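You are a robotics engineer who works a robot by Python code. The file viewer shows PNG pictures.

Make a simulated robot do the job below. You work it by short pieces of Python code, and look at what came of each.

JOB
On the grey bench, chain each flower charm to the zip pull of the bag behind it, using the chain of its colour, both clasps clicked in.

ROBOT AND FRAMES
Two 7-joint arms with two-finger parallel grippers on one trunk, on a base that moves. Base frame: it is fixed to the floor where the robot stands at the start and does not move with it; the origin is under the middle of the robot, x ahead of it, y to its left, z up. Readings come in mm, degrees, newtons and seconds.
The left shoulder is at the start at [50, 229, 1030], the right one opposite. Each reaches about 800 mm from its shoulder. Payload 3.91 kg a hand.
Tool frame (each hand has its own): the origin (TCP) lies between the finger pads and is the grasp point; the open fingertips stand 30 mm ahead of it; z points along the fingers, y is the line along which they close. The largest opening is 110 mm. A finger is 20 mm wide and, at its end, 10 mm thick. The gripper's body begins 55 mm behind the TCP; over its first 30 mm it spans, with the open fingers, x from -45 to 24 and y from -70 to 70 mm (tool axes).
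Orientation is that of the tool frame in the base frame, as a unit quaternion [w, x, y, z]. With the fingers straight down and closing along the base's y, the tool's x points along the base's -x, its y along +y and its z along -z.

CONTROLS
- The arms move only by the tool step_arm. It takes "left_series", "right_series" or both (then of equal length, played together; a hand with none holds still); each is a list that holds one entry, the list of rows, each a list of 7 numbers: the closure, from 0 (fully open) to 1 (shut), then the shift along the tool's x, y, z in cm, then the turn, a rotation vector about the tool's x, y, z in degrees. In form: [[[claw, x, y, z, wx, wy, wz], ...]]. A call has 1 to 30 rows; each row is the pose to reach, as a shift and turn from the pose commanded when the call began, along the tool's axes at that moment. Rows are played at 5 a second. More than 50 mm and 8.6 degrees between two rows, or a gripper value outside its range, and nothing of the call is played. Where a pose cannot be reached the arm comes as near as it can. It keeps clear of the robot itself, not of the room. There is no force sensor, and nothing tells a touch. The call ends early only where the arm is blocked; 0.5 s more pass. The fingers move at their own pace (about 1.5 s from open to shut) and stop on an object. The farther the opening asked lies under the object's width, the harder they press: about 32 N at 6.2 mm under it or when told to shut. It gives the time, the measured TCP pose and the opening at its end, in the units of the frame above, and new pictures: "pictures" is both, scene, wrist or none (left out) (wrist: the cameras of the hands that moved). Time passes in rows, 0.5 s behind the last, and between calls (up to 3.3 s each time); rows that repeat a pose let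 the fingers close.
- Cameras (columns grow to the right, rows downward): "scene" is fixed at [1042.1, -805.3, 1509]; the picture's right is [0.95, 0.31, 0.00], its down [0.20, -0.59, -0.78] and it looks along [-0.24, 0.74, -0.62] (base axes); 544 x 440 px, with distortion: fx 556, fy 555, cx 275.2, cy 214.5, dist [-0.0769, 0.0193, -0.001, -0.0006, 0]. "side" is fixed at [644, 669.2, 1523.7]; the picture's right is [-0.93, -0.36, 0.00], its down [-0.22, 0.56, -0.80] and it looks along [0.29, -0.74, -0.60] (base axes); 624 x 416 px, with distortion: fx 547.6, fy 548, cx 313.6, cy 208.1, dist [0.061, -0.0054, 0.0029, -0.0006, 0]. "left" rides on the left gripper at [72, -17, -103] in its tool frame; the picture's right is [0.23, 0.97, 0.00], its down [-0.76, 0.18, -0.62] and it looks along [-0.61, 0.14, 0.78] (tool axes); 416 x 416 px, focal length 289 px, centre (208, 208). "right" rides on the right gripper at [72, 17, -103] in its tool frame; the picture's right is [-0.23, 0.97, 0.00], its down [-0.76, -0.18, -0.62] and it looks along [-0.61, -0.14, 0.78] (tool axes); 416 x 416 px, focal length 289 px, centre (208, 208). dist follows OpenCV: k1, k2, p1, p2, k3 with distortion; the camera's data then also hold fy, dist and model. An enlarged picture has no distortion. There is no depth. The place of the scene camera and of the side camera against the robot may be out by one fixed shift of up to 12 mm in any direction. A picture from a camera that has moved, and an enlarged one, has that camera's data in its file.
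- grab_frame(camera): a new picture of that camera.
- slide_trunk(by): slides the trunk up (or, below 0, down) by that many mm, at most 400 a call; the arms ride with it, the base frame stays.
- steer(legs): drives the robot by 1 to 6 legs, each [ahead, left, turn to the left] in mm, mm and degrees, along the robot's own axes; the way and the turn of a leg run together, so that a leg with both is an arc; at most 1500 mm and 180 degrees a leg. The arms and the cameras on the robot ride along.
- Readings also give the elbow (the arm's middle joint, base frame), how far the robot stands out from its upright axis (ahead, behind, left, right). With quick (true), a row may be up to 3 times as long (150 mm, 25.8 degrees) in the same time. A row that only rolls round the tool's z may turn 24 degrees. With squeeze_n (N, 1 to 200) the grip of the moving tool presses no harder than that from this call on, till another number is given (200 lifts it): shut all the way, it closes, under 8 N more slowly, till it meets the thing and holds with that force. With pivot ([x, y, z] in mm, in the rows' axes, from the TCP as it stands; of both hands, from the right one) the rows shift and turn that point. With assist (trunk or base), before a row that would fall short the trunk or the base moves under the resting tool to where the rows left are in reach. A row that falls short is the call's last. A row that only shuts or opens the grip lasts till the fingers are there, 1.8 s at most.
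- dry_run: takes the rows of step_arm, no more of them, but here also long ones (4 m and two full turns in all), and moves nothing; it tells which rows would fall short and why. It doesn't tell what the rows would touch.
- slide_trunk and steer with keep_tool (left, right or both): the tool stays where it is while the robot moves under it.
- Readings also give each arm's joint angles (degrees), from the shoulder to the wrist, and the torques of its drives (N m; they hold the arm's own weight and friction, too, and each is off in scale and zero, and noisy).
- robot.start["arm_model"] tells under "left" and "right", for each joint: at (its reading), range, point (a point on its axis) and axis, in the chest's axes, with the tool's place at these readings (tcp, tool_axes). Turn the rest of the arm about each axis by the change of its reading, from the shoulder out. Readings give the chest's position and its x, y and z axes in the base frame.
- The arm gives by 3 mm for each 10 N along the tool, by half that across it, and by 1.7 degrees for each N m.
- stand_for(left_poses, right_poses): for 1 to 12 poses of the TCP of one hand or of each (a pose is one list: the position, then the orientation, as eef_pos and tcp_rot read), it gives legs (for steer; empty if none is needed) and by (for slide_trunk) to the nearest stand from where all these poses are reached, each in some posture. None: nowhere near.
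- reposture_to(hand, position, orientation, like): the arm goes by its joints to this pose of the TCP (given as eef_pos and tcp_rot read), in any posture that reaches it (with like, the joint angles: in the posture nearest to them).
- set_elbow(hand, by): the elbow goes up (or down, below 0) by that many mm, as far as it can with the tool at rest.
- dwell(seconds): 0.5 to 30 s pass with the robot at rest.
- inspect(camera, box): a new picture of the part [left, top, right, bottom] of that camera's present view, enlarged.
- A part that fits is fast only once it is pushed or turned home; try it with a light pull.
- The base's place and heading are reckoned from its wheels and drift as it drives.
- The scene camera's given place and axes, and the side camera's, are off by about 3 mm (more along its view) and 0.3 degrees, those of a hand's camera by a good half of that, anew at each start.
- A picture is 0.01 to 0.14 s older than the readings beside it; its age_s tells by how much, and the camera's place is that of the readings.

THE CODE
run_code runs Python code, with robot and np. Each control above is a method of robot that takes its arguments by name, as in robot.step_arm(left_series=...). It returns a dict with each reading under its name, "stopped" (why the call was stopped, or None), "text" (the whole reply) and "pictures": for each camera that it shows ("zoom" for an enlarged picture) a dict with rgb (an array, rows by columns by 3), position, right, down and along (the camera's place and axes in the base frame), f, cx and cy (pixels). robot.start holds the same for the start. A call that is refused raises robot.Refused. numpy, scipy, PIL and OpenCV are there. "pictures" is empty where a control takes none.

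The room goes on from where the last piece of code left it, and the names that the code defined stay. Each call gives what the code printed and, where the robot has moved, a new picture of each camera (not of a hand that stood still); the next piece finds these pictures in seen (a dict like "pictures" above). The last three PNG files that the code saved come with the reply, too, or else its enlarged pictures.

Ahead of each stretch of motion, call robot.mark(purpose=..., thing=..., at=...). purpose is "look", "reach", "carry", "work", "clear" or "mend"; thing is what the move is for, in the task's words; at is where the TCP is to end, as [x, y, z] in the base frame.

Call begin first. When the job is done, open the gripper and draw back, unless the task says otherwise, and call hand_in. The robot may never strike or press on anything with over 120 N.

Request:
begin()

```text
The code runs in /workdir/runs/start0.
time_s: 0.0
left_eef_pos: [542.0, 220.2, 1025.0]
left_tcp_rot: [0.0, 0.0, 1.0, 0.0]
left_width: 110.2
left_joint angles: [100.7, 31.7, -72.1, 69.3, 90.5, -115.2, 39.1]
left_joint torques: [13.07, -0.9, 5.11, -0.32, 0.19, -0.09, 0.04]
left_elbow: [317.0, 376.6, 1085.9]
right_eef_pos: [407.4, -202.9, 966.5]
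right_tcp_rot: [0.0, -0.001, 1.0, 0.0]
right_width: 110.1
right_joint angles: [86.7, 46.3, -61.5, 110.9, 97.6, -115.2, 65.7]
right_joint torques: [15.99, 0.01, 5.2, -0.21, 0.03, 0.14, -0.02]
right_elbow: [277.5, -442.0, 1026.6]
trunk travel left (down, up): [-250.0, 253.0]
robot x, y, heading: [2.8, 3.0, 0.1]
stands out: [589.0, 295.0, 446.0, 511.0]
chest position: [-0.0, -0.7, 1029.9]
chest axes: [[1.0, 0.0, 0.0], [0.0, 1.0, 0.0], [0.0, 0.0, 1.0]]
at 0 s; pictures: scene, right, left, side
```

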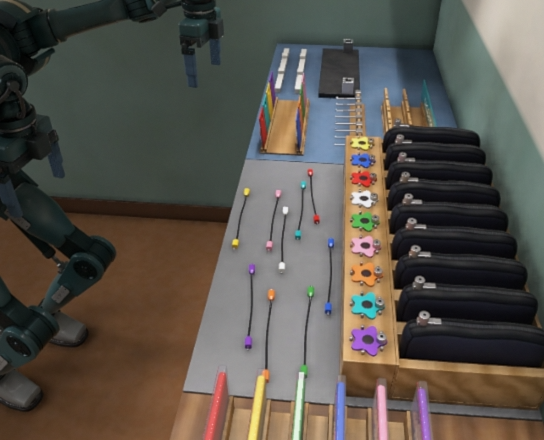

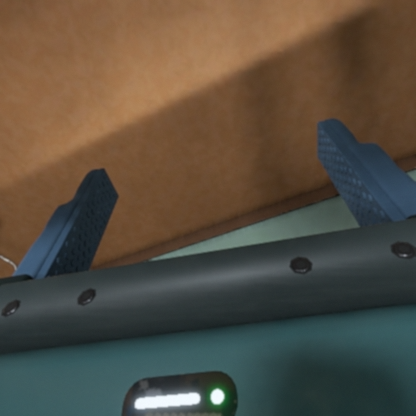

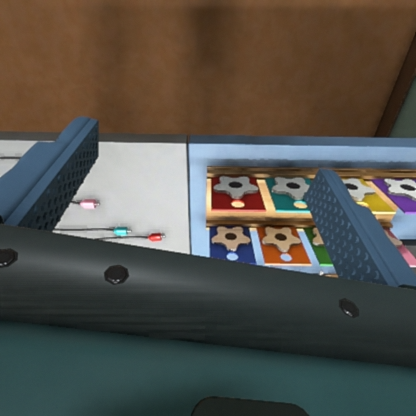

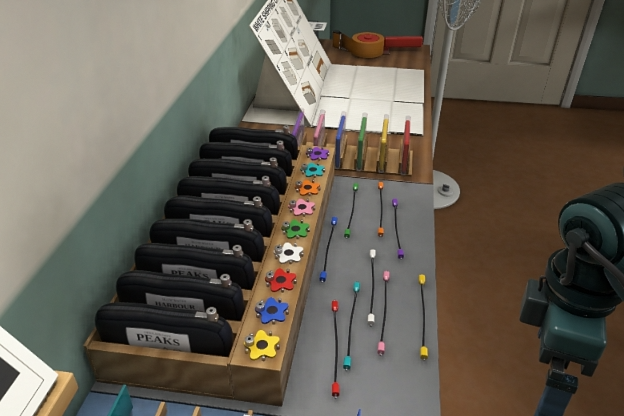

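```python
import json
print(robot.start.keys())
print({k:(v if k!='pictures' else None) for k,v in robot.start.items() if k not in('pictures','text')})
for k,p in robot.start['pictures'].items():
    print(k,{a:b for a,b in p.items() if a!='rgb'})
r=robot.inspect(camera='scene',box=[330,270,450,370])
r=robot.inspect(camera='scene',box=[220,250,350,390])
r=robot.inspect(camera='side',box=[190,270,310,380])
print({a:b for a,b in r['pictures']['zoom'].items() if a!='rgb'}, r['pictures']['zoom']['rgb'].shape)
```

```text
dict_keys(['stopped', 'text', 'time_s', 'left_eef_pos', 'left_tcp_rot', 'left_width', 'left_joint angles', 'left_joint torques', 'left_elbow', 'right_eef_pos', 'right_tcp_rot', 'right_width', 'right_joint angles', 'right_joint torques', 'right_elbow', 'trunk travel left (down, up)', 'robot x, y, heading', 'stands out', 'chest position', 'chest axes', 'pictures', 'arm_model'])
{'stopped': None, 'time_s': 0.0, 'left_eef_pos': [542.0, 220.2, 1025.0], 'left_tcp_rot': [0.0, 0.0, 1.0, 0.0], 'left_width': 110.2, 'left_joint angles': [100.7, 31.7, -72.1, 69.3, 90.5, -115.2, 39.1], 'left_joint torques': [13.07, -0.9, 5.11, -0.32, 0.19, -0.09, 0.04], 'left_elbow': [317.0, 376.6, 1085.9], 'right_eef_pos': [407.4, -202.9, 966.5], 'right_tcp_rot': [0.0, -0.001, 1.0, 0.0], 'right_width': 110.1, 'right_joint angles': [86.7, 46.3, -61.5, 110.9, 97.6, -115.2, 65.7], 'right_joint torques': [15.99, 0.01, 5.2, -0.21, 0.03, 0.14, -0.02], 'right_elbow': [277.5, -442.0, 1026.6], 'trunk travel left (down, up)': [-250.0, 253.0], 'robot x, y, heading': [2.8, 3.0, 0.1], 'stands out': [589.0, 295.0, 446.0, 511.0], 'chest position': [-0.0, -0.7, 1029.9], 'chest axes': [[1.0, 0.0, 0.0], [0.0, 1.0, 0.0], [0.0, 0.0, 1.0]], 'arm_model': {'left': {'at': [100.71, 31.68, -72.11, 69.26, 90.52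, -115.17, 39.14], 'range': [[-66.0, 170.0], [-23.0, 147.0], [-147.0, 147.0], [2.0, 144.0], [-164.0, 164.0], [-115.0, 115.0], [-172.0, 172.0]], 'point': [[50.0, 164.6, 0.0], [50.0, 229.0, 0.0], [127.8, 277.8, 14.7], [317.9, 375.6, 56.9], [397.9, 336.3, 97.9], [541.1, 219.8, 184.6], [541.1, 219.8, 129.6]], 'axis': [[0.0, -1.0, 0.0], [-0.1858, 0.0, 0.9826], [-0.8362, -0.5252, -0.1581], [0.3354, -0.2615, -0.9051], [-0.702, 0.5713, -0.4252], [-0.6312, -0.7756, 0.0002], [0.0002, 0.0001, 1.0]], 'slides': [False, False, False, False, False, False, False], 'tcp': [541.0, 219.8, -5.4], 'tool_axes': [[-1.0, 0.0, 0.0002], [0.0, 1.0, -0.0001], [-0.0002, -0.0001, -1.0]]}, 'right': {'at': [86.71, 46.32, -61.48, 110.88, 97.61, -115.17, 65.7], 'range': [[-66.0, 170.0], [-23.0, 147.0], [-147.0, 147.0], [2.0, 144.0], [-164.0, 164.0], [-115.0, 115.0], [-172.0, 172.0]], 'point': [[50.0, -164.6, 0.0], [50.0, -229.0, 0.0], [114.1, -296.3, -3.7], [277.0, -441.1, -3.5], [330.4, -371.1, 39.8], [406.3, -202.8, 126.6], [406.4, -202.8, 71.6]], 'axis': [[0.0, -1.0, 0.0], [-0.0573, 0.0, -0.9984], [0.6895, -0.7232, -0.0396], [-0.2944, -0.3298, 0.897], [0.3725, 0.8247, 0.4255], [0.9113, -0.4117, 0.0002], [0.0002, 0.0002, -1.0]], 'slides': [False, False, False, False, False, False, False], 'tcp': [406.4, -202.8, -63.4], 'tool_axes': [[-1.0, 0.0001, -0.0002], [0.0001, 1.0, 0.0002], [0.0002, 0.0002, -1.0]]}}}
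scene {'position': array([1042.1, -805.3, 1509. ]), 'right': array([0.9498, 0.3128, 0.    ]), 'down': array([ 0.1952, -0.5927, -0.7814]), 'along': array([-0.2444,  0.7422, -0.624 ]), 'f': 556.0, 'cx': 275.2, 'cy': 214.5, 'fy': 555.0, 'dist': array([-0.0769,  0.0193, -0.001 , -0.0006,  0.    ]), 'model': 'radial', 'age_s': 0.049}
right {'position': array([ 332.5, -186. , 1070.1]), 'right': array([ 2.277e-01,  9.737e-01, -1.000e-04]), 'down': array([ 0.7607, -0.1779,  0.6242]), 'along': array([ 0.6078, -0.1422, -0.7812]), 'f': 289.4, 'cx': 208.0, 'cy': 208.0, 'age_s': 0.018}
left {'position': array([ 468.6,  202.6, 1129.2]), 'right': array([-2.269e-01,  9.739e-01, -5.000e-04]), 'down': array([0.7618, 0.1778, 0.6228]), 'along': array([ 0.6067,  0.141 , -0.7824]), 'f': 289.4, 'cx': 208.0, 'cy': 208.0, 'age_s': 0.043}
side {'position': array([ 644. ,  669.2, 1523.7]), 'right': array([-0.9332, -0.3593,  0.    ]), 'down': array([-0.2174,  0.5646, -0.7962]), 'along': array([ 0.2861, -0.7431, -0.605 ]), 'f': 547.6, 'cx': 313.6, 'cy': 208.1, 'fy': 548.0, 'dist': array([ 0.061 , -0.0054,  0.0029, -0.0006,  0.    ]), 'model': 'radial', 'age_s': 0.043}
{'position': array([ 644. ,  669.2, 1523.7]), 'right': array([-0.9332, -0.3593,  0.    ]), 'down': array([-0.2174,  0.5646, -0.7962]), 'along': array([ 0.2861, -0.7431, -0.605 ]), 'f': 2082.6, 'cx': 552.5, 'cy': -233.9, 'age_s': 0.043} (414, 624, 3)
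at 0 s; pictures: 002_zoom.png, 003_zoom.png, 004_zoom.png
```

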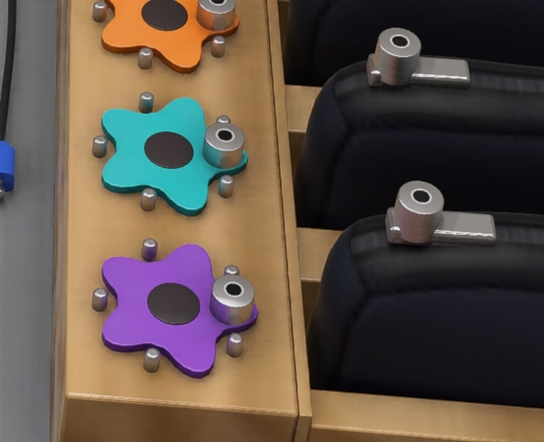

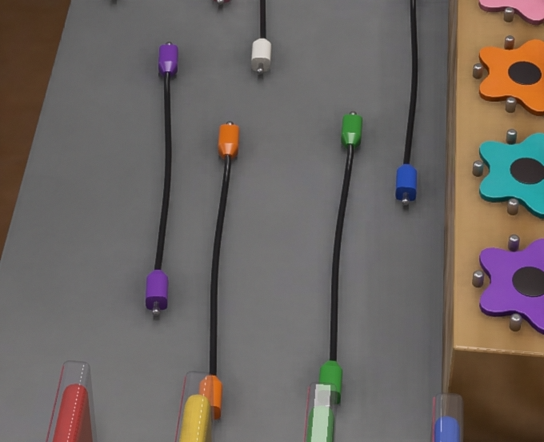

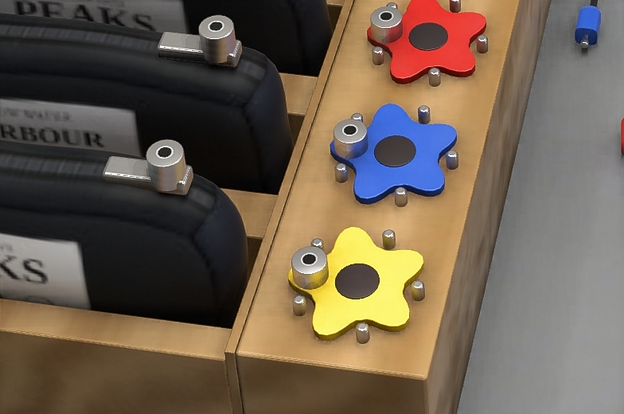

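```python
from PIL import Image, ImageDraw
import cv2
from scipy.spatial.transform import Rotation as R
Z={}
def zoom(cam,box,name=None):
    r=robot.inspect(camera=cam,box=[int(b) for b in box])
    p=r['pictures']['zoom']
    if name: Z[name]=p
    return p
def save(p,name,s=1):
    a=p['rgb'] if isinstance(p,dict) else p
    im=Image.fromarray(np.asarray(a).astype(np.uint8))
    if s!=1: im=im.resize((int(im.width*s),int(im.height*s)),Image.BICUBIC)
    im.save(name)
a=zoom('side',[320,340,395,405]); save(a,'a.png',2)
b=zoom('scene',[235,280,325,360]); save(b,'b.png',2)
c=zoom('left',[60,180,180,260]); save(c,'c.png',2)
for p in (a,b,c): print(p['rgb'].shape,p['f'],p['cx'],p['cy'])
```

```text
(414, 624, 3) 3553.5 28.6 -849.6
(442, 544, 3) 3032.3 245.3 -358.7
(416, 416, 3) 1003.3 513.1 166.4
at 0 s; pictures: a.png, b.png, c.png
```

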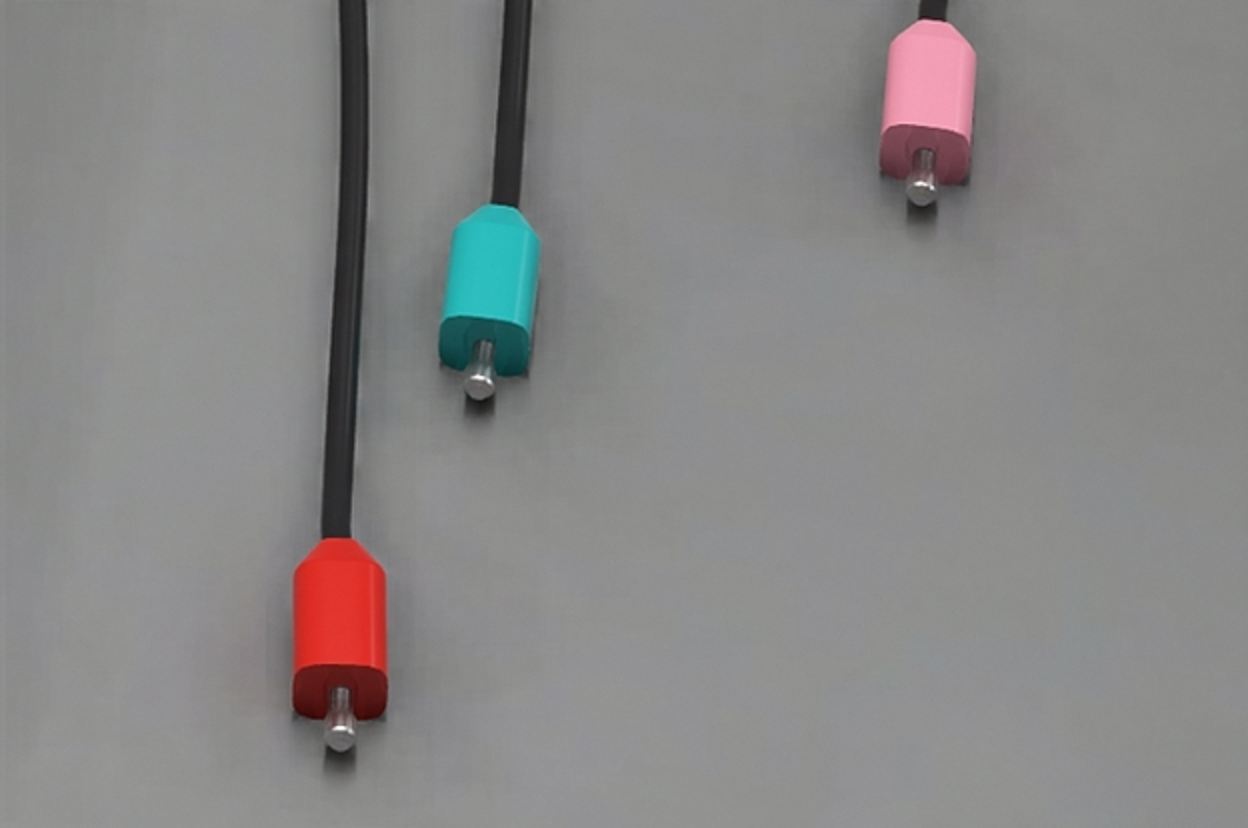

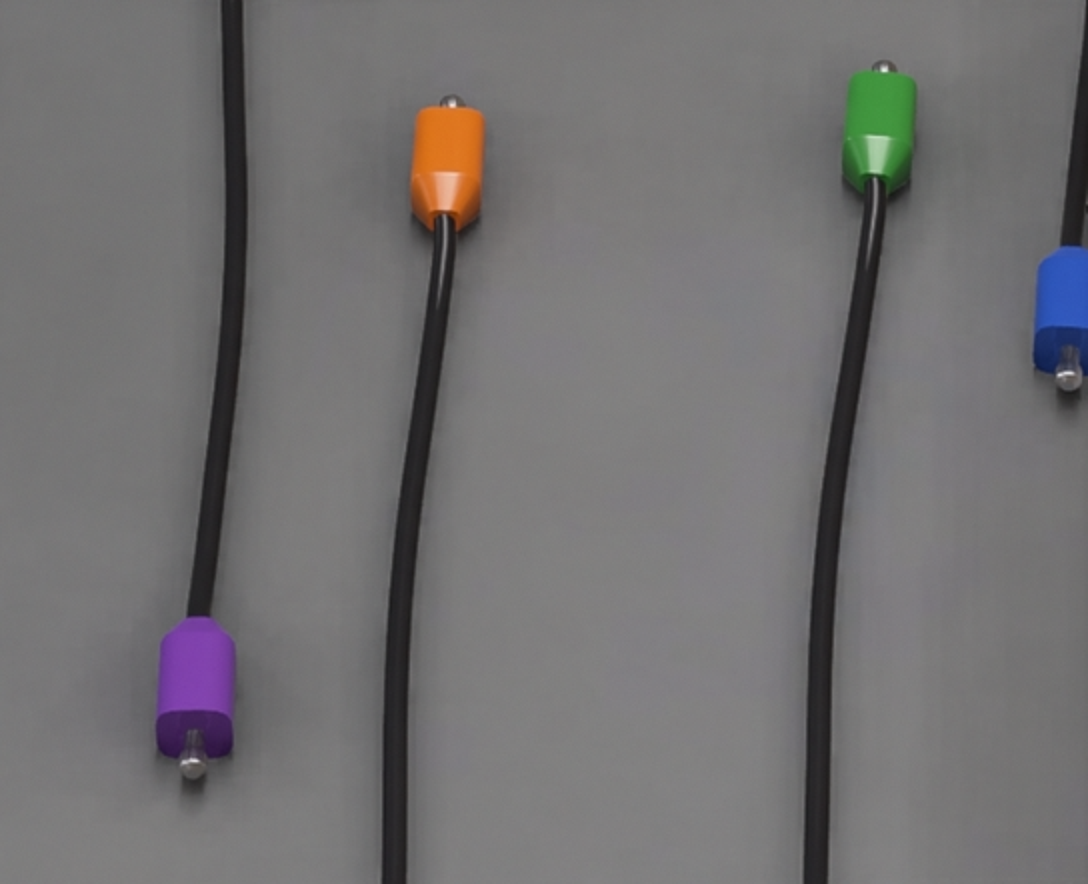

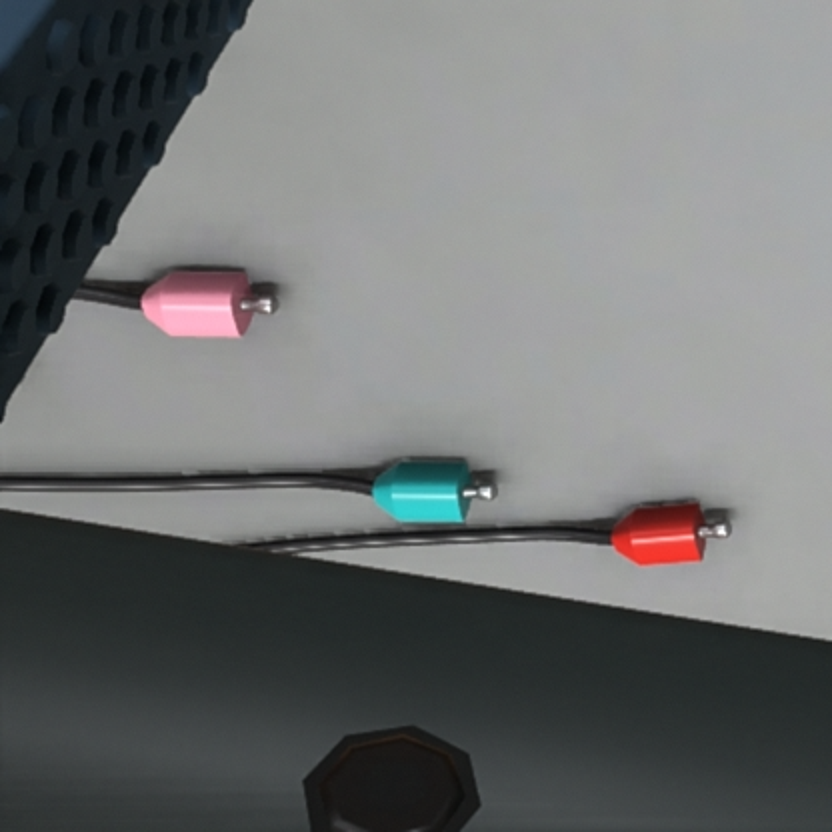

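```python
def mosaic(cam,box,S=6,tile=None):
    # returns virtual pinhole camera dict with stitched image
    base=robot.start['pictures'][cam]
    H,W=base['rgb'].shape[:2]
    tw,th=W/S,H/S
    x0,y0,x1,y1=box
    tiles=[]
    nx=int(np.ceil((x1-x0)/(tw*0.85))); ny=int(np.ceil((y1-y0)/(th*0.85)))
    for j in range(ny):
        for i in range(nx):
            cx=x0+(i+.5)*(x1-x0)/nx; cy=y0+(j+.5)*(y1-y0)/ny
            b=[max(0,int(cx-tw/2)),max(0,int(cy-th/2)),min(W,int(cx+tw/2)+1),min(H,int(cy+th/2)+1)]
            tiles.append(zoom(cam,b))
    f=base['f']*S
    cx=(base['cx']-x0)*S; cy=(base['cy']-y0)*S
    w,h=int((x1-x0)*S),int((y1-y0)*S)
    acc=np.zeros((h,w,3)); wt=np.zeros((h,w))
    for t in tiles:
        k=f/t['f']
        # pixel index u has centre u+0.5
        M=np.array([[k,0,cx-k*t['cx']+0.5*k-0.5],[0,k,cy-k*t['cy']+0.5*k-0.5]])
        im=cv2.warpAffine(t['rgb'].astype(np.float32),M,(w,h),flags=cv2.INTER_CUBIC,borderMode=cv2.BORDER_REPLICATE)
        th_,tw_=t['rgb'].shape[:2]
        yy,xx=np.mgrid[:th_,:tw_]
        m=np.minimum(np.minimum(xx,tw_-1-xx),np.minimum(yy,th_-1-yy)).astype(np.float32)
        m=np.clip(m-1,0,30)
        m=cv2.warpAffine(m,M,(w,h))
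        acc+=im*m[...,None]; wt+=m
    out=np.clip(acc/np.maximum(wt,1e-6)[...,None],0,255).astype(np.uint8)
    t=tiles[0]
    return dict(rgb=out,position=np.array(t['position']),right=np.array(t['right']),down=np.array(t['down']),along=np.array(t['along']),f=f,cx=cx,cy=cy)
MS=mosaic('scene',[190,110,460,420])
MD=mosaic('side',[170,120,450,416])
print(MS['rgb'].shape,MD['rgb'].shape)
save(MS,'ms.png',0.75); save(MD,'md.png',0.75)
```

```text
(1860, 1620, 3) (1776, 1680, 3)
at 0 s; pictures: ms.png, md.png
```

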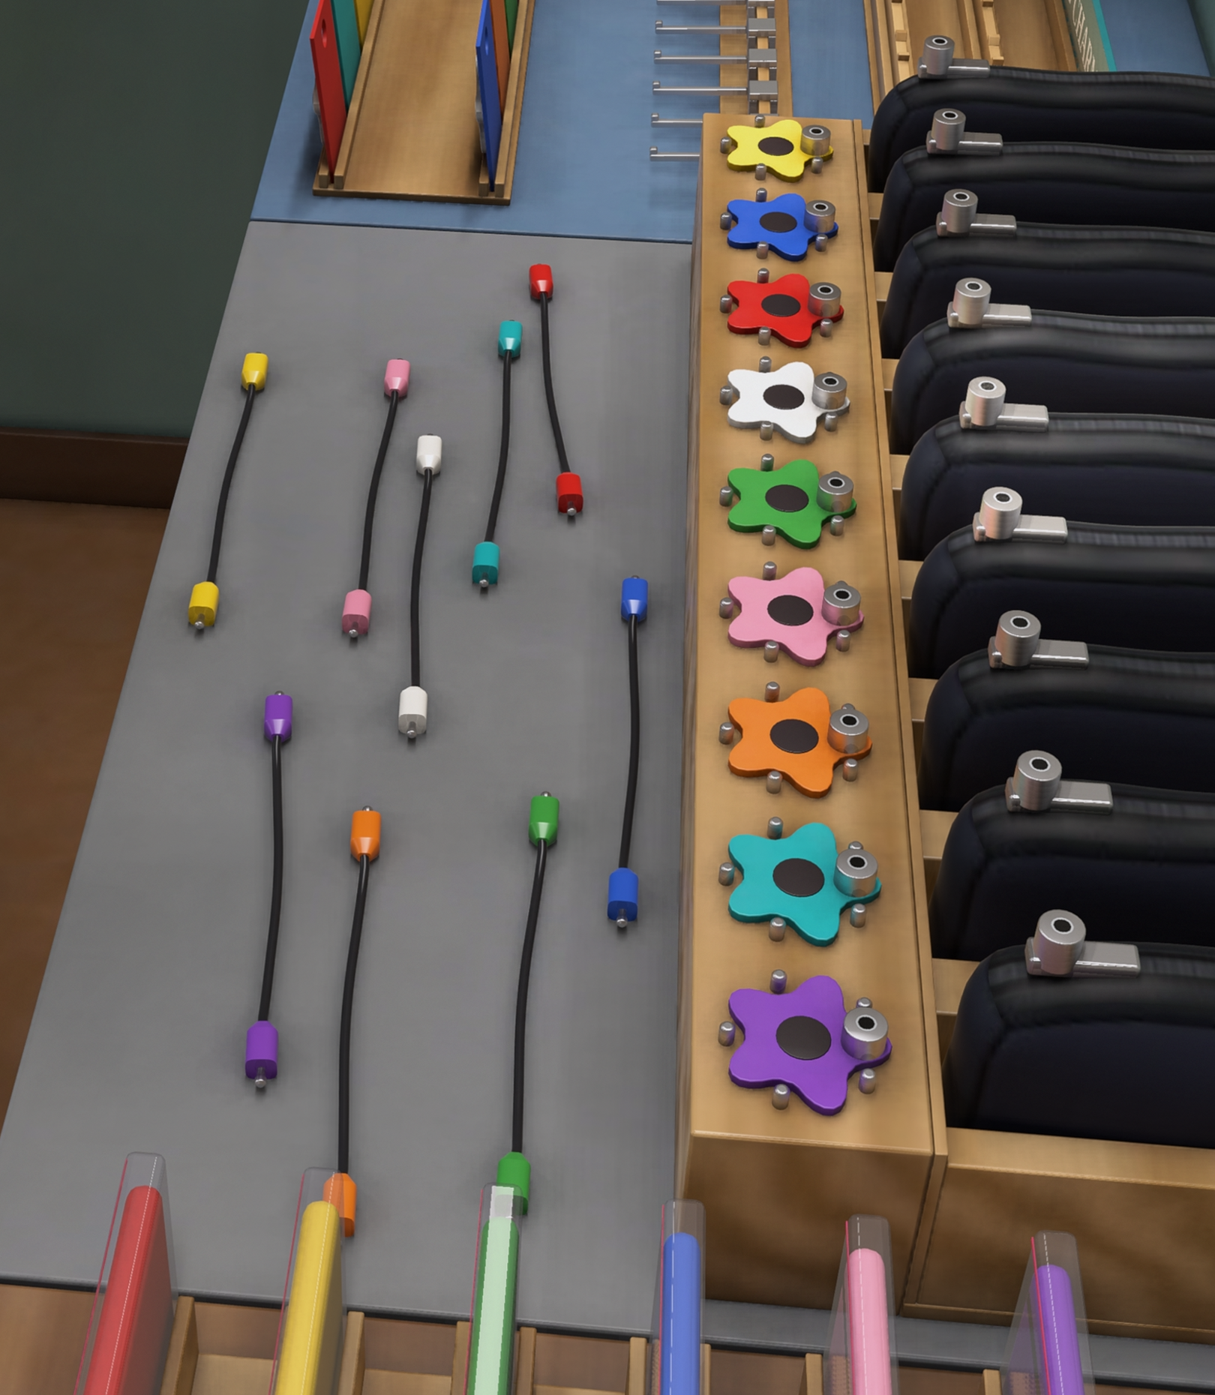

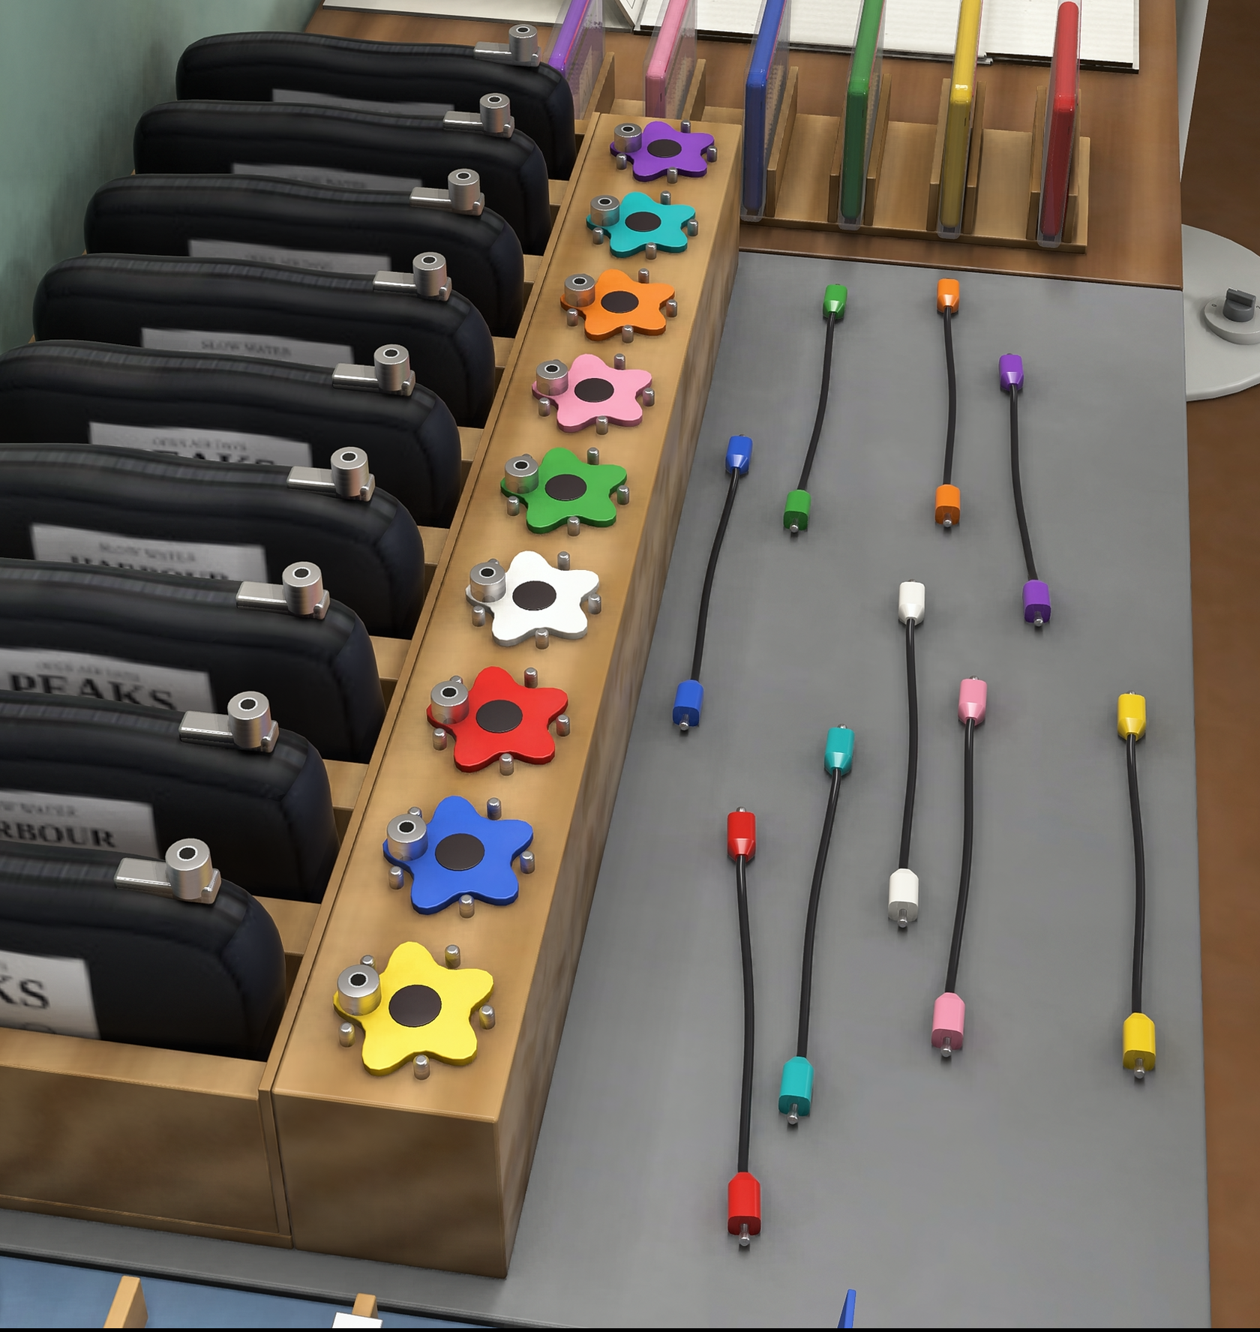

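```python
def ray(c,u,v):
    # u,v continuous coordinates (pixel centre = idx+0.5)
    d=np.array(c['along'])+np.array(c['right'])*(u-c['cx'])/c['f']+np.array(c['down'])*(v-c['cy'])/c['f']
    return np.array(c['position'],float),d/np.linalg.norm(d)
def proj(c,P):
    d=np.asarray(P,float)-np.array(c['position'])
    z=d@np.array(c['along'])
    return np.stack([c['cx']+c['f']*(d@np.array(c['right']))/z,c['cy']+c['f']*(d@np.array(c['down']))/z],-1)
def tri(rays):
    A=np.zeros((3,3));b=np.zeros(3)
    for o,d in rays:
        M=np.eye(3)-np.outer(d,d);A+=M;b+=M@o
    P=np.linalg.solve(A,b)
    return P,[ (np.eye(3)-np.outer(d,d))@(P-o) for o,d in rays]
def onz(c,u,v,z):
    o,d=ray(c,u,v); return o+d*(z-o[2])/d[2]
cols=['yellow','blue','red','white','green','pink','orange','teal','purple']
ch_s=[(817,132),(820,208),(825,291),(830,382),(836,483),(842,595),(849,720),(857,862),(866,1023)]
ch_d=[(358,980),(406,827),(449,692),(487,573),(521,466),(552,369),(580,282),(605,204),(628,131)]
bg_s=[(940,42),(949,116),(961,197),(973,287),(987,386),(1002,498),(1019,622),(1039,764),(1062,925)]
bg_d=[(187,853),(248,704),(301,573),(349,457),(392,354),(429,261),(463,176),(494,100),(522,31)]
def refine_hole(c,u,v,r=9):
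    g=c['rgb'].astype(float).mean(2)
    for it in range(3):
        x0,y0=int(u-r*1.3),int(v-r)
        sub=g[y0:y0+2*r+1,x0:x0+int(2.6*r)+1]
        lo=sub.min(); hi=np.percentile(sub,80); th=(lo+hi)/2*0.9
        m=(sub<th).astype(np.uint8)
        n,lab=cv2.connectedComponents(m)
        yy,xx=np.nonzero(m); k=np.argmin((xx+x0-u)**2+(yy+y0-v)**2)
        yy,xx=np.nonzero(lab==lab[yy[k],xx[k]])
        u,v=xx.mean()+x0+.5,yy.mean()+y0+.5
    return u,v,xx.max()-xx.min()+1
np.set_printoptions(precision=1,suppress=True,linewidth=160)
obs={}
for nm,S_,D_ in (('charm',ch_s,ch_d),('bag',bg_s,bg_d)):
    for c,s,d in zip(cols,S_,D_):
        a=refine_hole(MS,s[0]/.75,s[1]/.75); b=refine_hole(MD,d[0]/.75,d[1]/.75)
        P,e=tri([ray(MS,*a[:2]),ray(MD,*b[:2])])
        obs[nm,c]=(a[:2],b[:2])
        print(nm,c,P,e[0],'hole d',round(a[2]*((P-MS['position'])@MS['along'])/MS['f'],1))
def T2(s,d):
    P,e=tri([ray(MS,s[0]/.75,s[1]/.75),ray(MD,d[0]/.75,d[1]/.75)]); return P,e[0]
print('shelf corners',T2((703,114),(498,1119)),T2((692,1133),(741,125)),T2((932,1152),(599,114)))
print('charm centres',T2((776,146),(415,1005)),T2((803,1038),(664,148)))
print('holder top red',T2((146,1160),(1070,0)))
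```

```text
charm yellow [915.6 223.5 900.3] [-1.5 -0.4 -0.4] hole d 4.6
charm blue [929.5 158.9 900.4] [-1.6 -0.4 -0.4] hole d 4.4
charm red [943.4  94.2 900.6] [-1.6 -0.4 -0.4] hole d 4.8
charm white [957.2  29.5 900.6] [-1.7 -0.5 -0.4] hole d 4.6
charm green [971.1 -35.2 900.6] [-1.8 -0.5 -0.4] hole d 4.6
charm pink [984.9 -99.7 900.8] [-1.8 -0.5 -0.4] hole d 4.7
charm orange [ 998.7 -164.3  900.8] [-1.9 -0.5 -0.4] hole d 4.9
charm teal [1012.5 -228.9  900.9] [-1.9 -0.5 -0.4] hole d 4.9
charm purple [1026.4 -293.6  901. ] [-2.  -0.5 -0.4] hole d 5.0
bag yellow [965.  234.1 950.7] [-1.3 -0.3 -0.5] hole d 4.4
bag blue [978.8 169.4 950.8] [-1.4 -0.4 -0.5] hole d 4.6
bag red [992.7 104.7 950.9] [-1.4 -0.4 -0.5] hole d 4.7
bag white [1006.5   40.   951. ] [-1.5 -0.4 -0.5] hole d 4.7
bag green [1020.4  -24.6  951.1] [-1.6 -0.4 -0.5] hole d 4.8
bag pink [1034.2  -89.3  951.1] [-1.6 -0.4 -0.5] hole d 4.8
bag orange [1048.  -153.8  951.2] [-1.7 -0.5 -0.6] hole d 4.7
bag teal [1061.9 -218.4  951.2] [-1.8 -0.5 -0.6] hole d 4.9
bag purple [1075.7 -283.   951.4] [-1.9 -0.5 -0.6] hole d 5.0
shelf corners (array([857.4, 246.7, 886.1]), array([-1.5, -0.4, -0.2])) (array([ 983.6, -339. ,  886.9]), array([-2. , -0.5, -0.2])) (array([1053.3, -323.5,  887.1]), array([-1.5, -0.4, -0.3]))
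charm centres (array([898.1, 219.7, 891.2]), array([-1.5, -0.4, -0.3])) (array([1008.9, -297.5,  891.7]), array([-1.8, -0.5, -0.3]))
holder top red (array([ 845.9, -431.4,  936.4]), array([-4.4, -1.2,  0.7]))
at 0 s; pictures: none, as the robot has not moved
```

```python
# clasp centre px (0.75 scale): (scene, side); 'N' = +y end, 'S' = -y end
cl={'yellow':{'N':((255,371),(1139,1038)),'S':((203,603),(1131,717))},
'pink':{'N':((397,377),(948,1019)),'S':((356,610),(972,701))},
'white':{'N':((429,454),(903,893)),'S':((413,709),(911,602))},
'teal':{'N':((510,339),(796,1085)),'S':((485,561),(839,749))},
'red':{'N':((541,282),(744,1202)),'S':((569,492),(741,834))},
'blue':{'N':((635,598),(688,701)),'S':((623,893),(739,455))},
'purple':{'N':((278,717),(1037,600)),'S':((262,1048),(1011,372))},
'orange':{'N':((366,833),(947,503)),'S':((341,1202),(948,296))},
'green':{'N':((544,819),(797,508)),'S':((514,1181),(835,301))}}
CP={}
for c in cols:
    for e in 'NS':
        P,er=T2(*cl[c][e]); CP[c,e]=P
    print(c,CP[c,'N'],CP[c,'S'],np.linalg.norm(CP[c,'N']-CP[c,'S']).round(1),er)
def crop(c,P,r=40,S=6):
    u,v=proj(c,P)
    M=np.array([[S,0,-(u-r)*S+0.5*S-0.5],[0,S,-(v-r)*S+0.5*S-0.5]])
    im=cv2.warpAffine(c['rgb'],M,(int(2*r*S),int(2*r*S)),flags=cv2.INTER_CUBIC)
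    d=dict(c); d.update(rgb=im,f=c['f']*S,cx=(c['cx']-(u-r))*S,cy=(c['cy']-(v-r))*S)
    return d
a=crop(MD,CP['red','N'],75,5); b=crop(MS,CP['red','N'],75,5)
save(np.hstack([a['rgb'],b['rgb']]),'a.png')
a2=crop(MD,[965,234.1,945],75,5); b2=crop(MS,[1075.7,-283,945],75,5)
save(np.hstack([a2['rgb'],b2['rgb']]),'b.png')
a3=crop(MD,[915.6,223.5,897],75,5); b3=crop(MS,[1026.4,-293.6,897],75,5)
save(np.hstack([a3['rgb'],b3['rgb']]),'c.png')
for c,P in ((a,CP['red','N']),(b,CP['red','N']),(a2,[965,234.1,945]),(b2,[1075.7,-283,945]),(a3,[915.6,223.5,897]),(b3,[1026.4,-293.6,897])):
    d=np.array(P)-c['position']; print('px/mm',c['f']/(d@c['along']), 'elev',np.degrees(np.arcsin(-d[2]/np.linalg.norm(d))))
```

```text
yellow [683.9  81.2 807.6] [720.9 -79.1 806.7] 164.6 [-1.8 -0.5  0.3]
blue [893.6 -21.4 808.3] [ 928.2 -183.   808. ] 165.2 [-2.2 -0.6 -0.2]
red [793.1 195.4 807.3] [848.8  39.5 807.6] 165.5 [-1.8 -0.5 -0.1]
white [781.5  46.1 807.7] [ 824.7 -113.6  807.6] 165.5 [-1.9 -0.5  0.1]
green [ 890.7 -155.9  808.1] [ 924.3 -317.3  808.5] 164.9 [-2.4 -0.7 -0.1]
pink [749.6  97.4 807.7] [784.  -64.1 807.5] 165.2 [-1.7 -0.5  0.1]
orange [ 828.2 -183.7  807.9] [ 872.3 -342.5  808. ] 164.8 [-2.5 -0.7  0.2]
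teal [791.7 144.  807.3] [826.8 -17.7 808. ] 165.4 [-1.7 -0.5  0. ]
purple [ 774.4 -134.5  807.4] [ 826.  -291.3  807.8] 165.0 [-2.1 -0.6  0.2]
px/mm 19.83740152606652 elev 55.26457507637729
px/mm 13.436142510566514 elev 34.232448089702466
px/mm 21.46680953306671 elev 46.94442941157081
px/mm 22.806351027315365 elev 47.1393570990779
px/mm 20.846183224119066 elev 50.21148567380526
px/mm 21.789428892537128 elev 50.087364096887384
at 0 s; pictures: a.png, b.png, c.png
```

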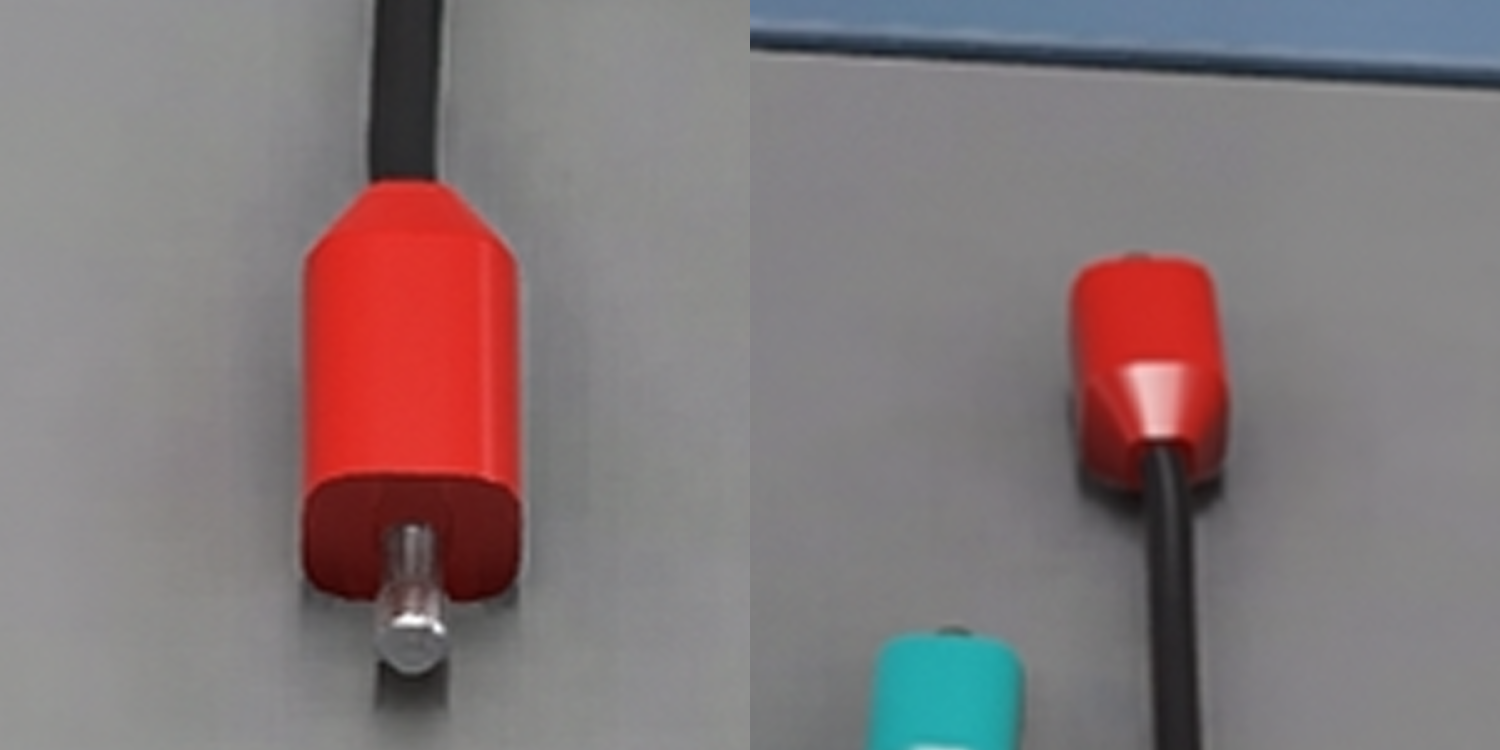

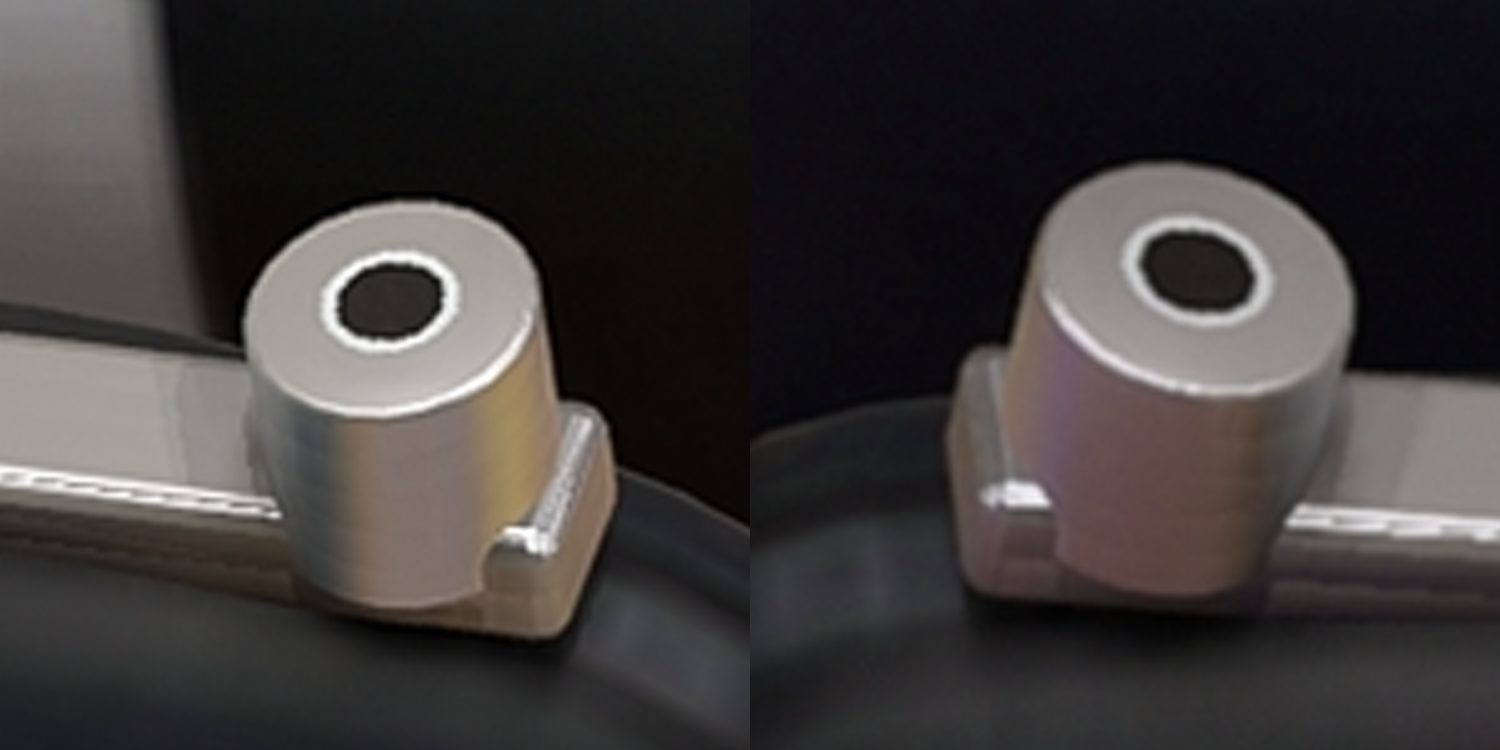

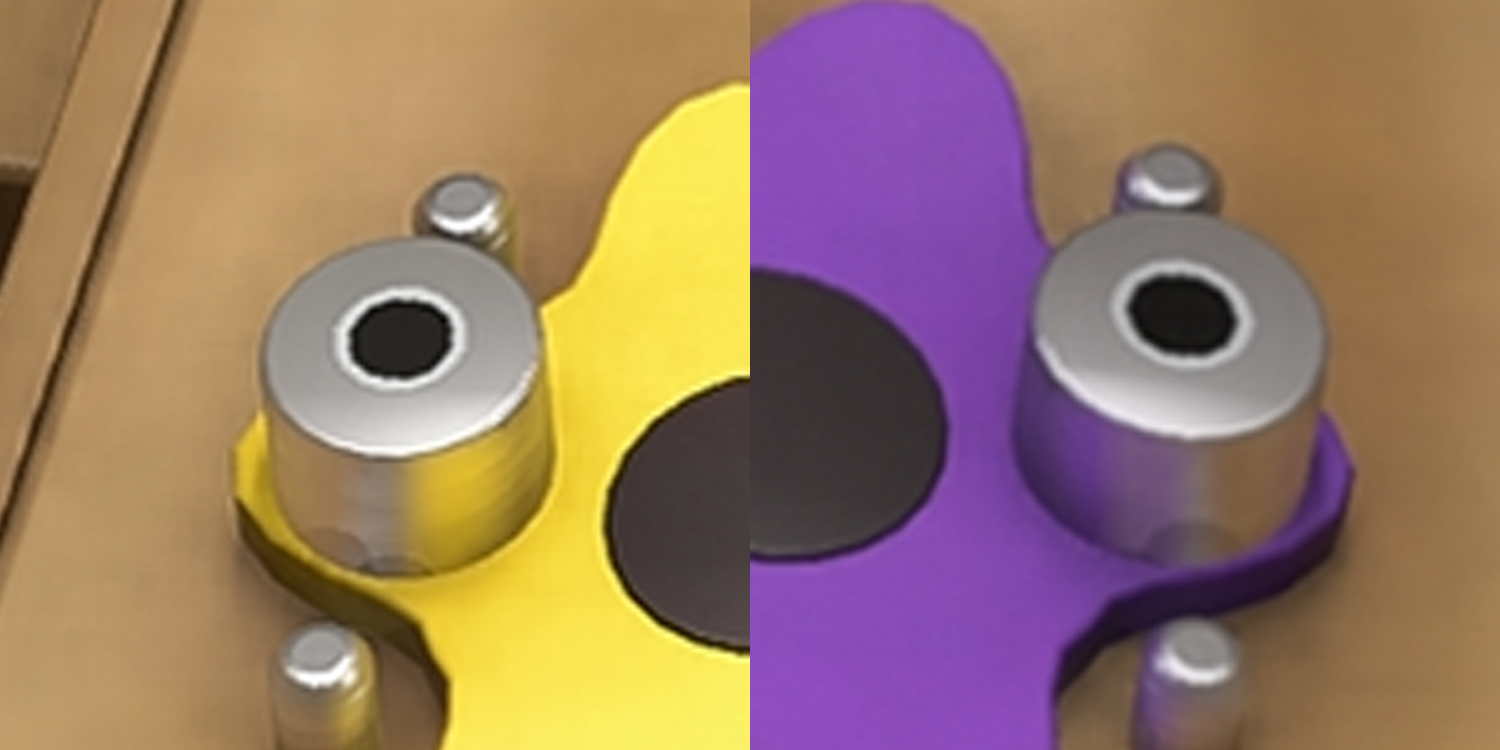

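```python
a=mosaic('scene',[0,0,260,440],S=3); save(a,'a.png')
A3=a
b=mosaic('side',[440,150,624,416],S=4); save(b,'b.png')
B3=b
c=mosaic('scene',[150,0,260,100],S=6); save(c,'c.png',1.5)
C3=c
```

```text
at 0 s; pictures: a.png, b.png, c.png
```

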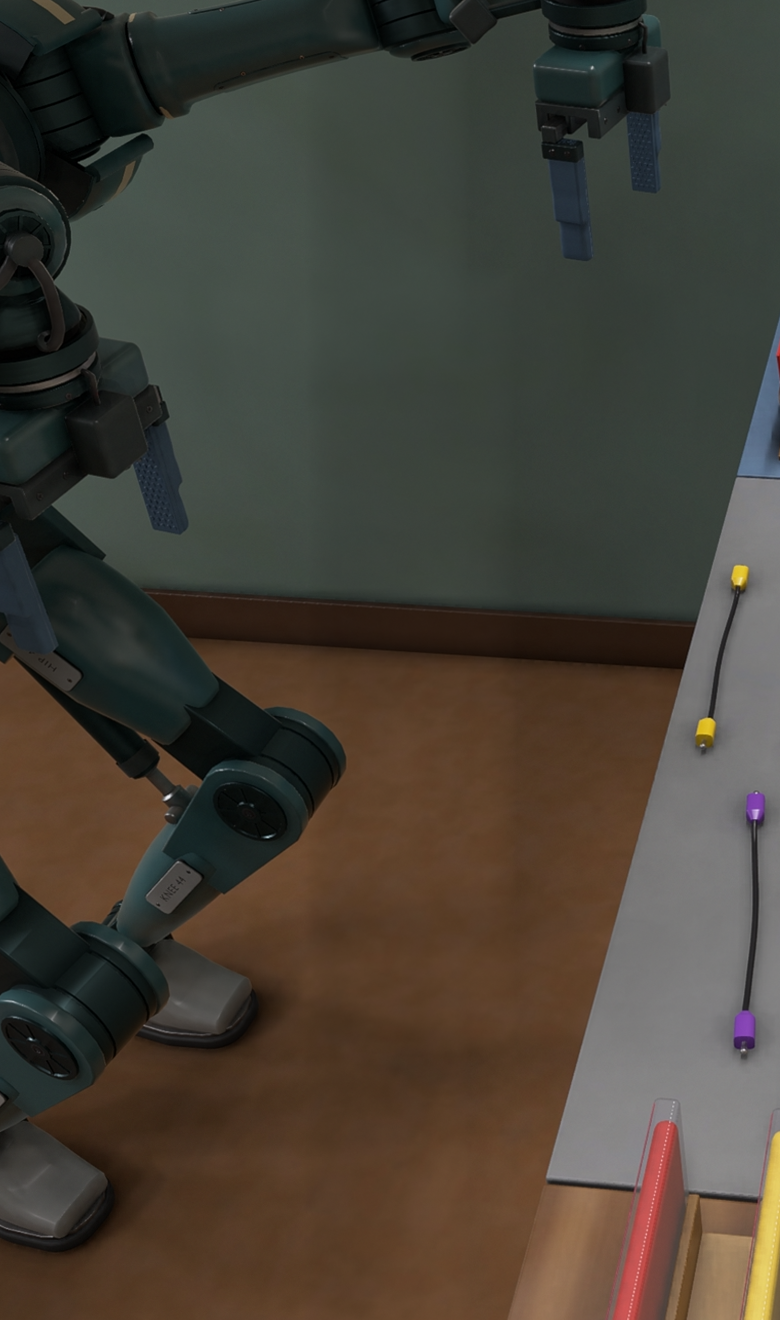

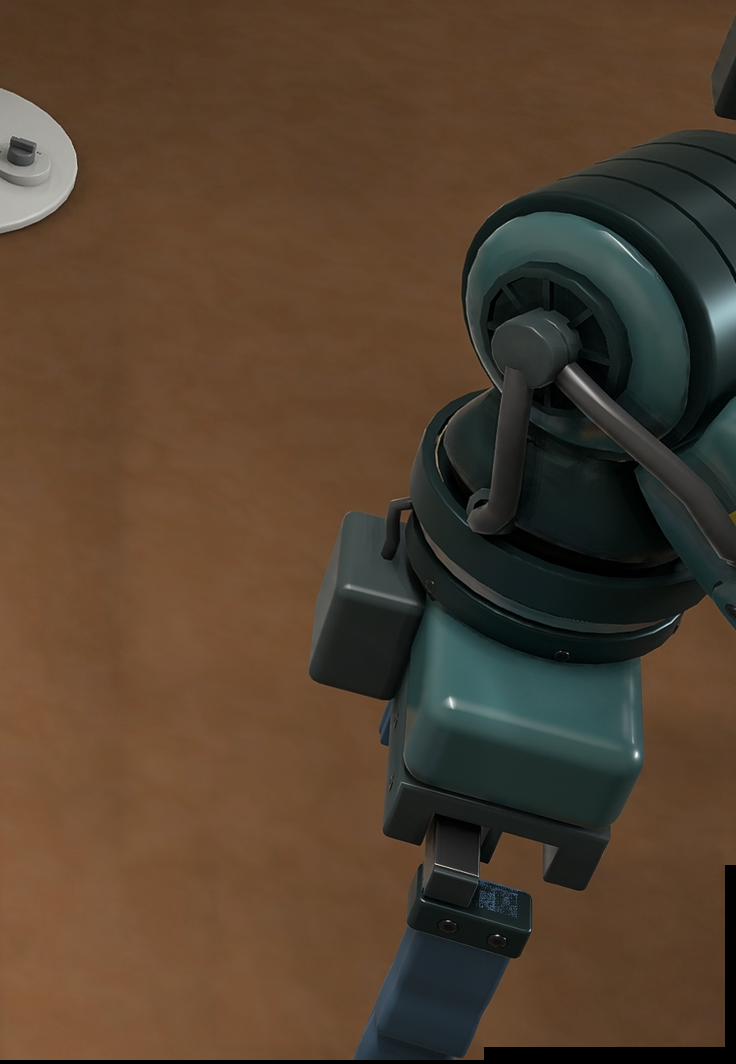

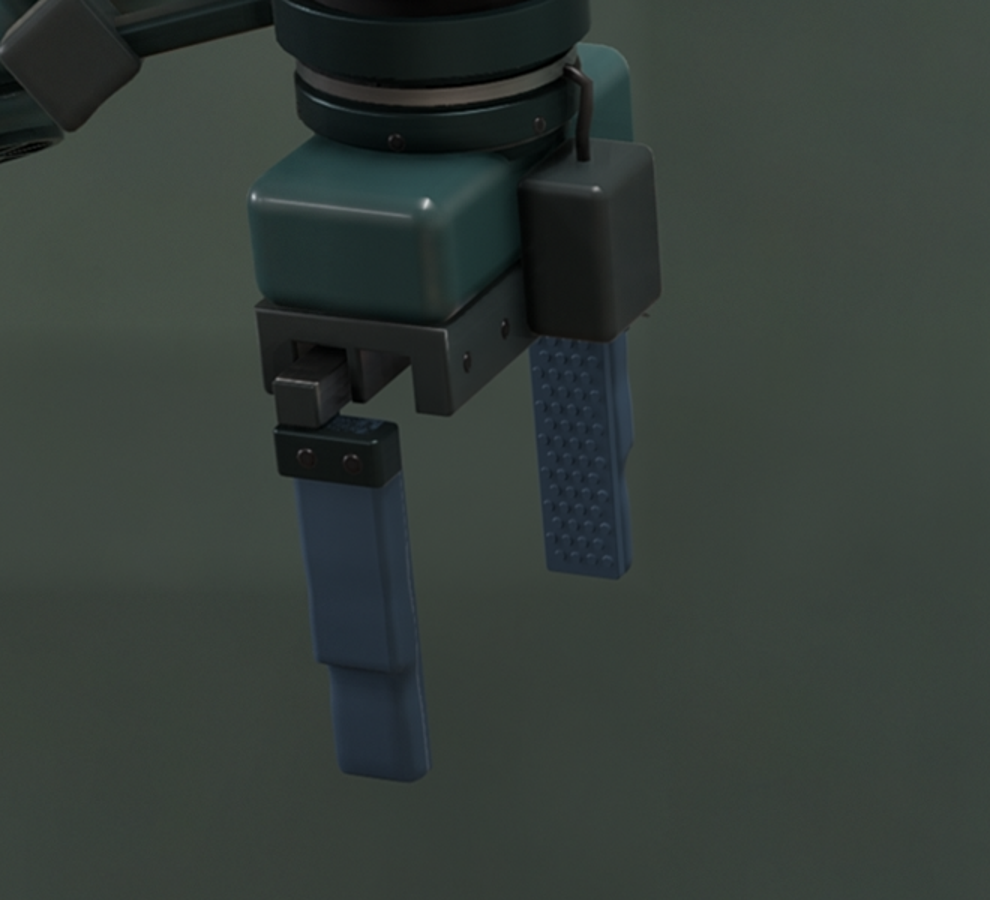

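```python
def ony(c,u,v,y):
    o,d=ray(c,u,v); return o+d*(y-o[1])/d[1]
print('foot L',onz(A3,255,1005,0),onz(A3,235,1045,0),'foot R',onz(A3,112,1195,0),onz(A3,85,1245,0))
for y in (60,100,140): print('knee L',ony(A3,248,810,y),ony(A3,345,765,y+60))
for y in (-140,-180,-220): print('knee R',ony(A3,40,1048,y),ony(A3,168,995,y+60))
print('bench edge',onz(A3,738,478,802),onz(A3,547,1183,802),onz(A3,510,1318,802))
th=np.arctan2(1026.4-915.6,223.5+293.6); print(np.degrees(th))
U=np.array([np.cos(th),np.sin(th),0]);V=np.array([-np.sin(th),np.cos(th),0]);Zv=np.array([0,0,1.])
def uv(P): return np.array([P@U,P@V,P[2]])
print(uv(onz(A3,738,478,802)),uv(onz(A3,547,1183,802)))
for c in cols: print(c,uv(CP[c,'N']),uv(CP[c,'S']))
print('holder', [uv(onz(MD,u/.75,v/.75,802)) for u,v in ((1086,251),(745,222))])
print('holder items top',uv(T2((143,1187),(1066,95))[0]),T2((143,1187),(1066,95))[1],uv(T2((321,1203),(961,88))[0]),uv(T2((680,1236),(759,72))[0]))
print('left rack',uv(onz(MS,314/.75,194/.75,802)),uv(onz(MS,510/.75,203/.75,802)))
p=zoom('right',[0,0,416,300]); save(p,'a.png',2)
p=robot.grab_frame(camera='left')['pictures']['left']; save(p,'b.png',2)
print('fan base',uv(onz(B3,20,160,30)),uv(onz(B3,77,160,20)))
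```

```text
foot L [ 39.7 158.6   0. ] [ 50.4 102.9   0. ] foot R [  39.6 -100.     0. ] [  49.6 -156.3   -0. ]
knee L [208.3  60.  452.1] [276.4 120.  474.3]
knee L [169.7 100.  403.2] [243.3 160.  429.5]
knee L [131.2 140.  354.3] [210.2 200.  384.8]
knee R [  91.8 -140.   309.3] [193.8 -80.  351. ]
knee R [ 148.9 -180.   381.5] [ 240.6 -120.   414.9]
knee R [ 206.1 -220.   453.6] [ 287.4 -160.   478.7]
bench edge [636.3 209.8 802. ] [ 768.  -403.5  802. ] [ 782.5 -471.8  802. ]
12.094000377422713
[666.1  71.8 802. ] [ 666.4 -555.5  802. ]
yellow [685.8 -63.9 807.6] [ 688.3 -228.4  806.7]
blue [ 869.2 -208.2  808.3] [ 869.3 -373.4  808. ]
red [816.4  24.9 807.3] [ 838.3 -139.2  807.6]
white [ 773.8 -118.7  807.7] [ 782.6 -283.9  807.6]
green [ 838.3 -339.1  808.1] [ 837.3 -503.9  808.5]
pink [753.4 -61.8 807.7] [ 753.2 -227.   807.5]
orange [ 771.4 -353.2  807.9] [ 781.2 -517.7  808. ]
teal [804.3 -25.1 807.3] [ 804.8 -190.5  808. ]
purple [ 729.1 -293.8  807.4] [ 746.6 -457.9  807.8]
holder [array([ 709.6, -579.5,  802. ]), array([ 889.8, -579.1,  802. ])]
holder items top [ 731.8 -578.7  894.3] [-2.3 -0.6  0.4] [ 784.1 -578.4  894. ] [ 887.  -578.8  894.2]
left rack [694.6 101.9 802. ] [797.6 104.2 802. ]
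fan base [  486.4 -1658.3    30. ] [  417.7 -1683.4    20. ]
at 0 s; pictures: a.png, b.png
```

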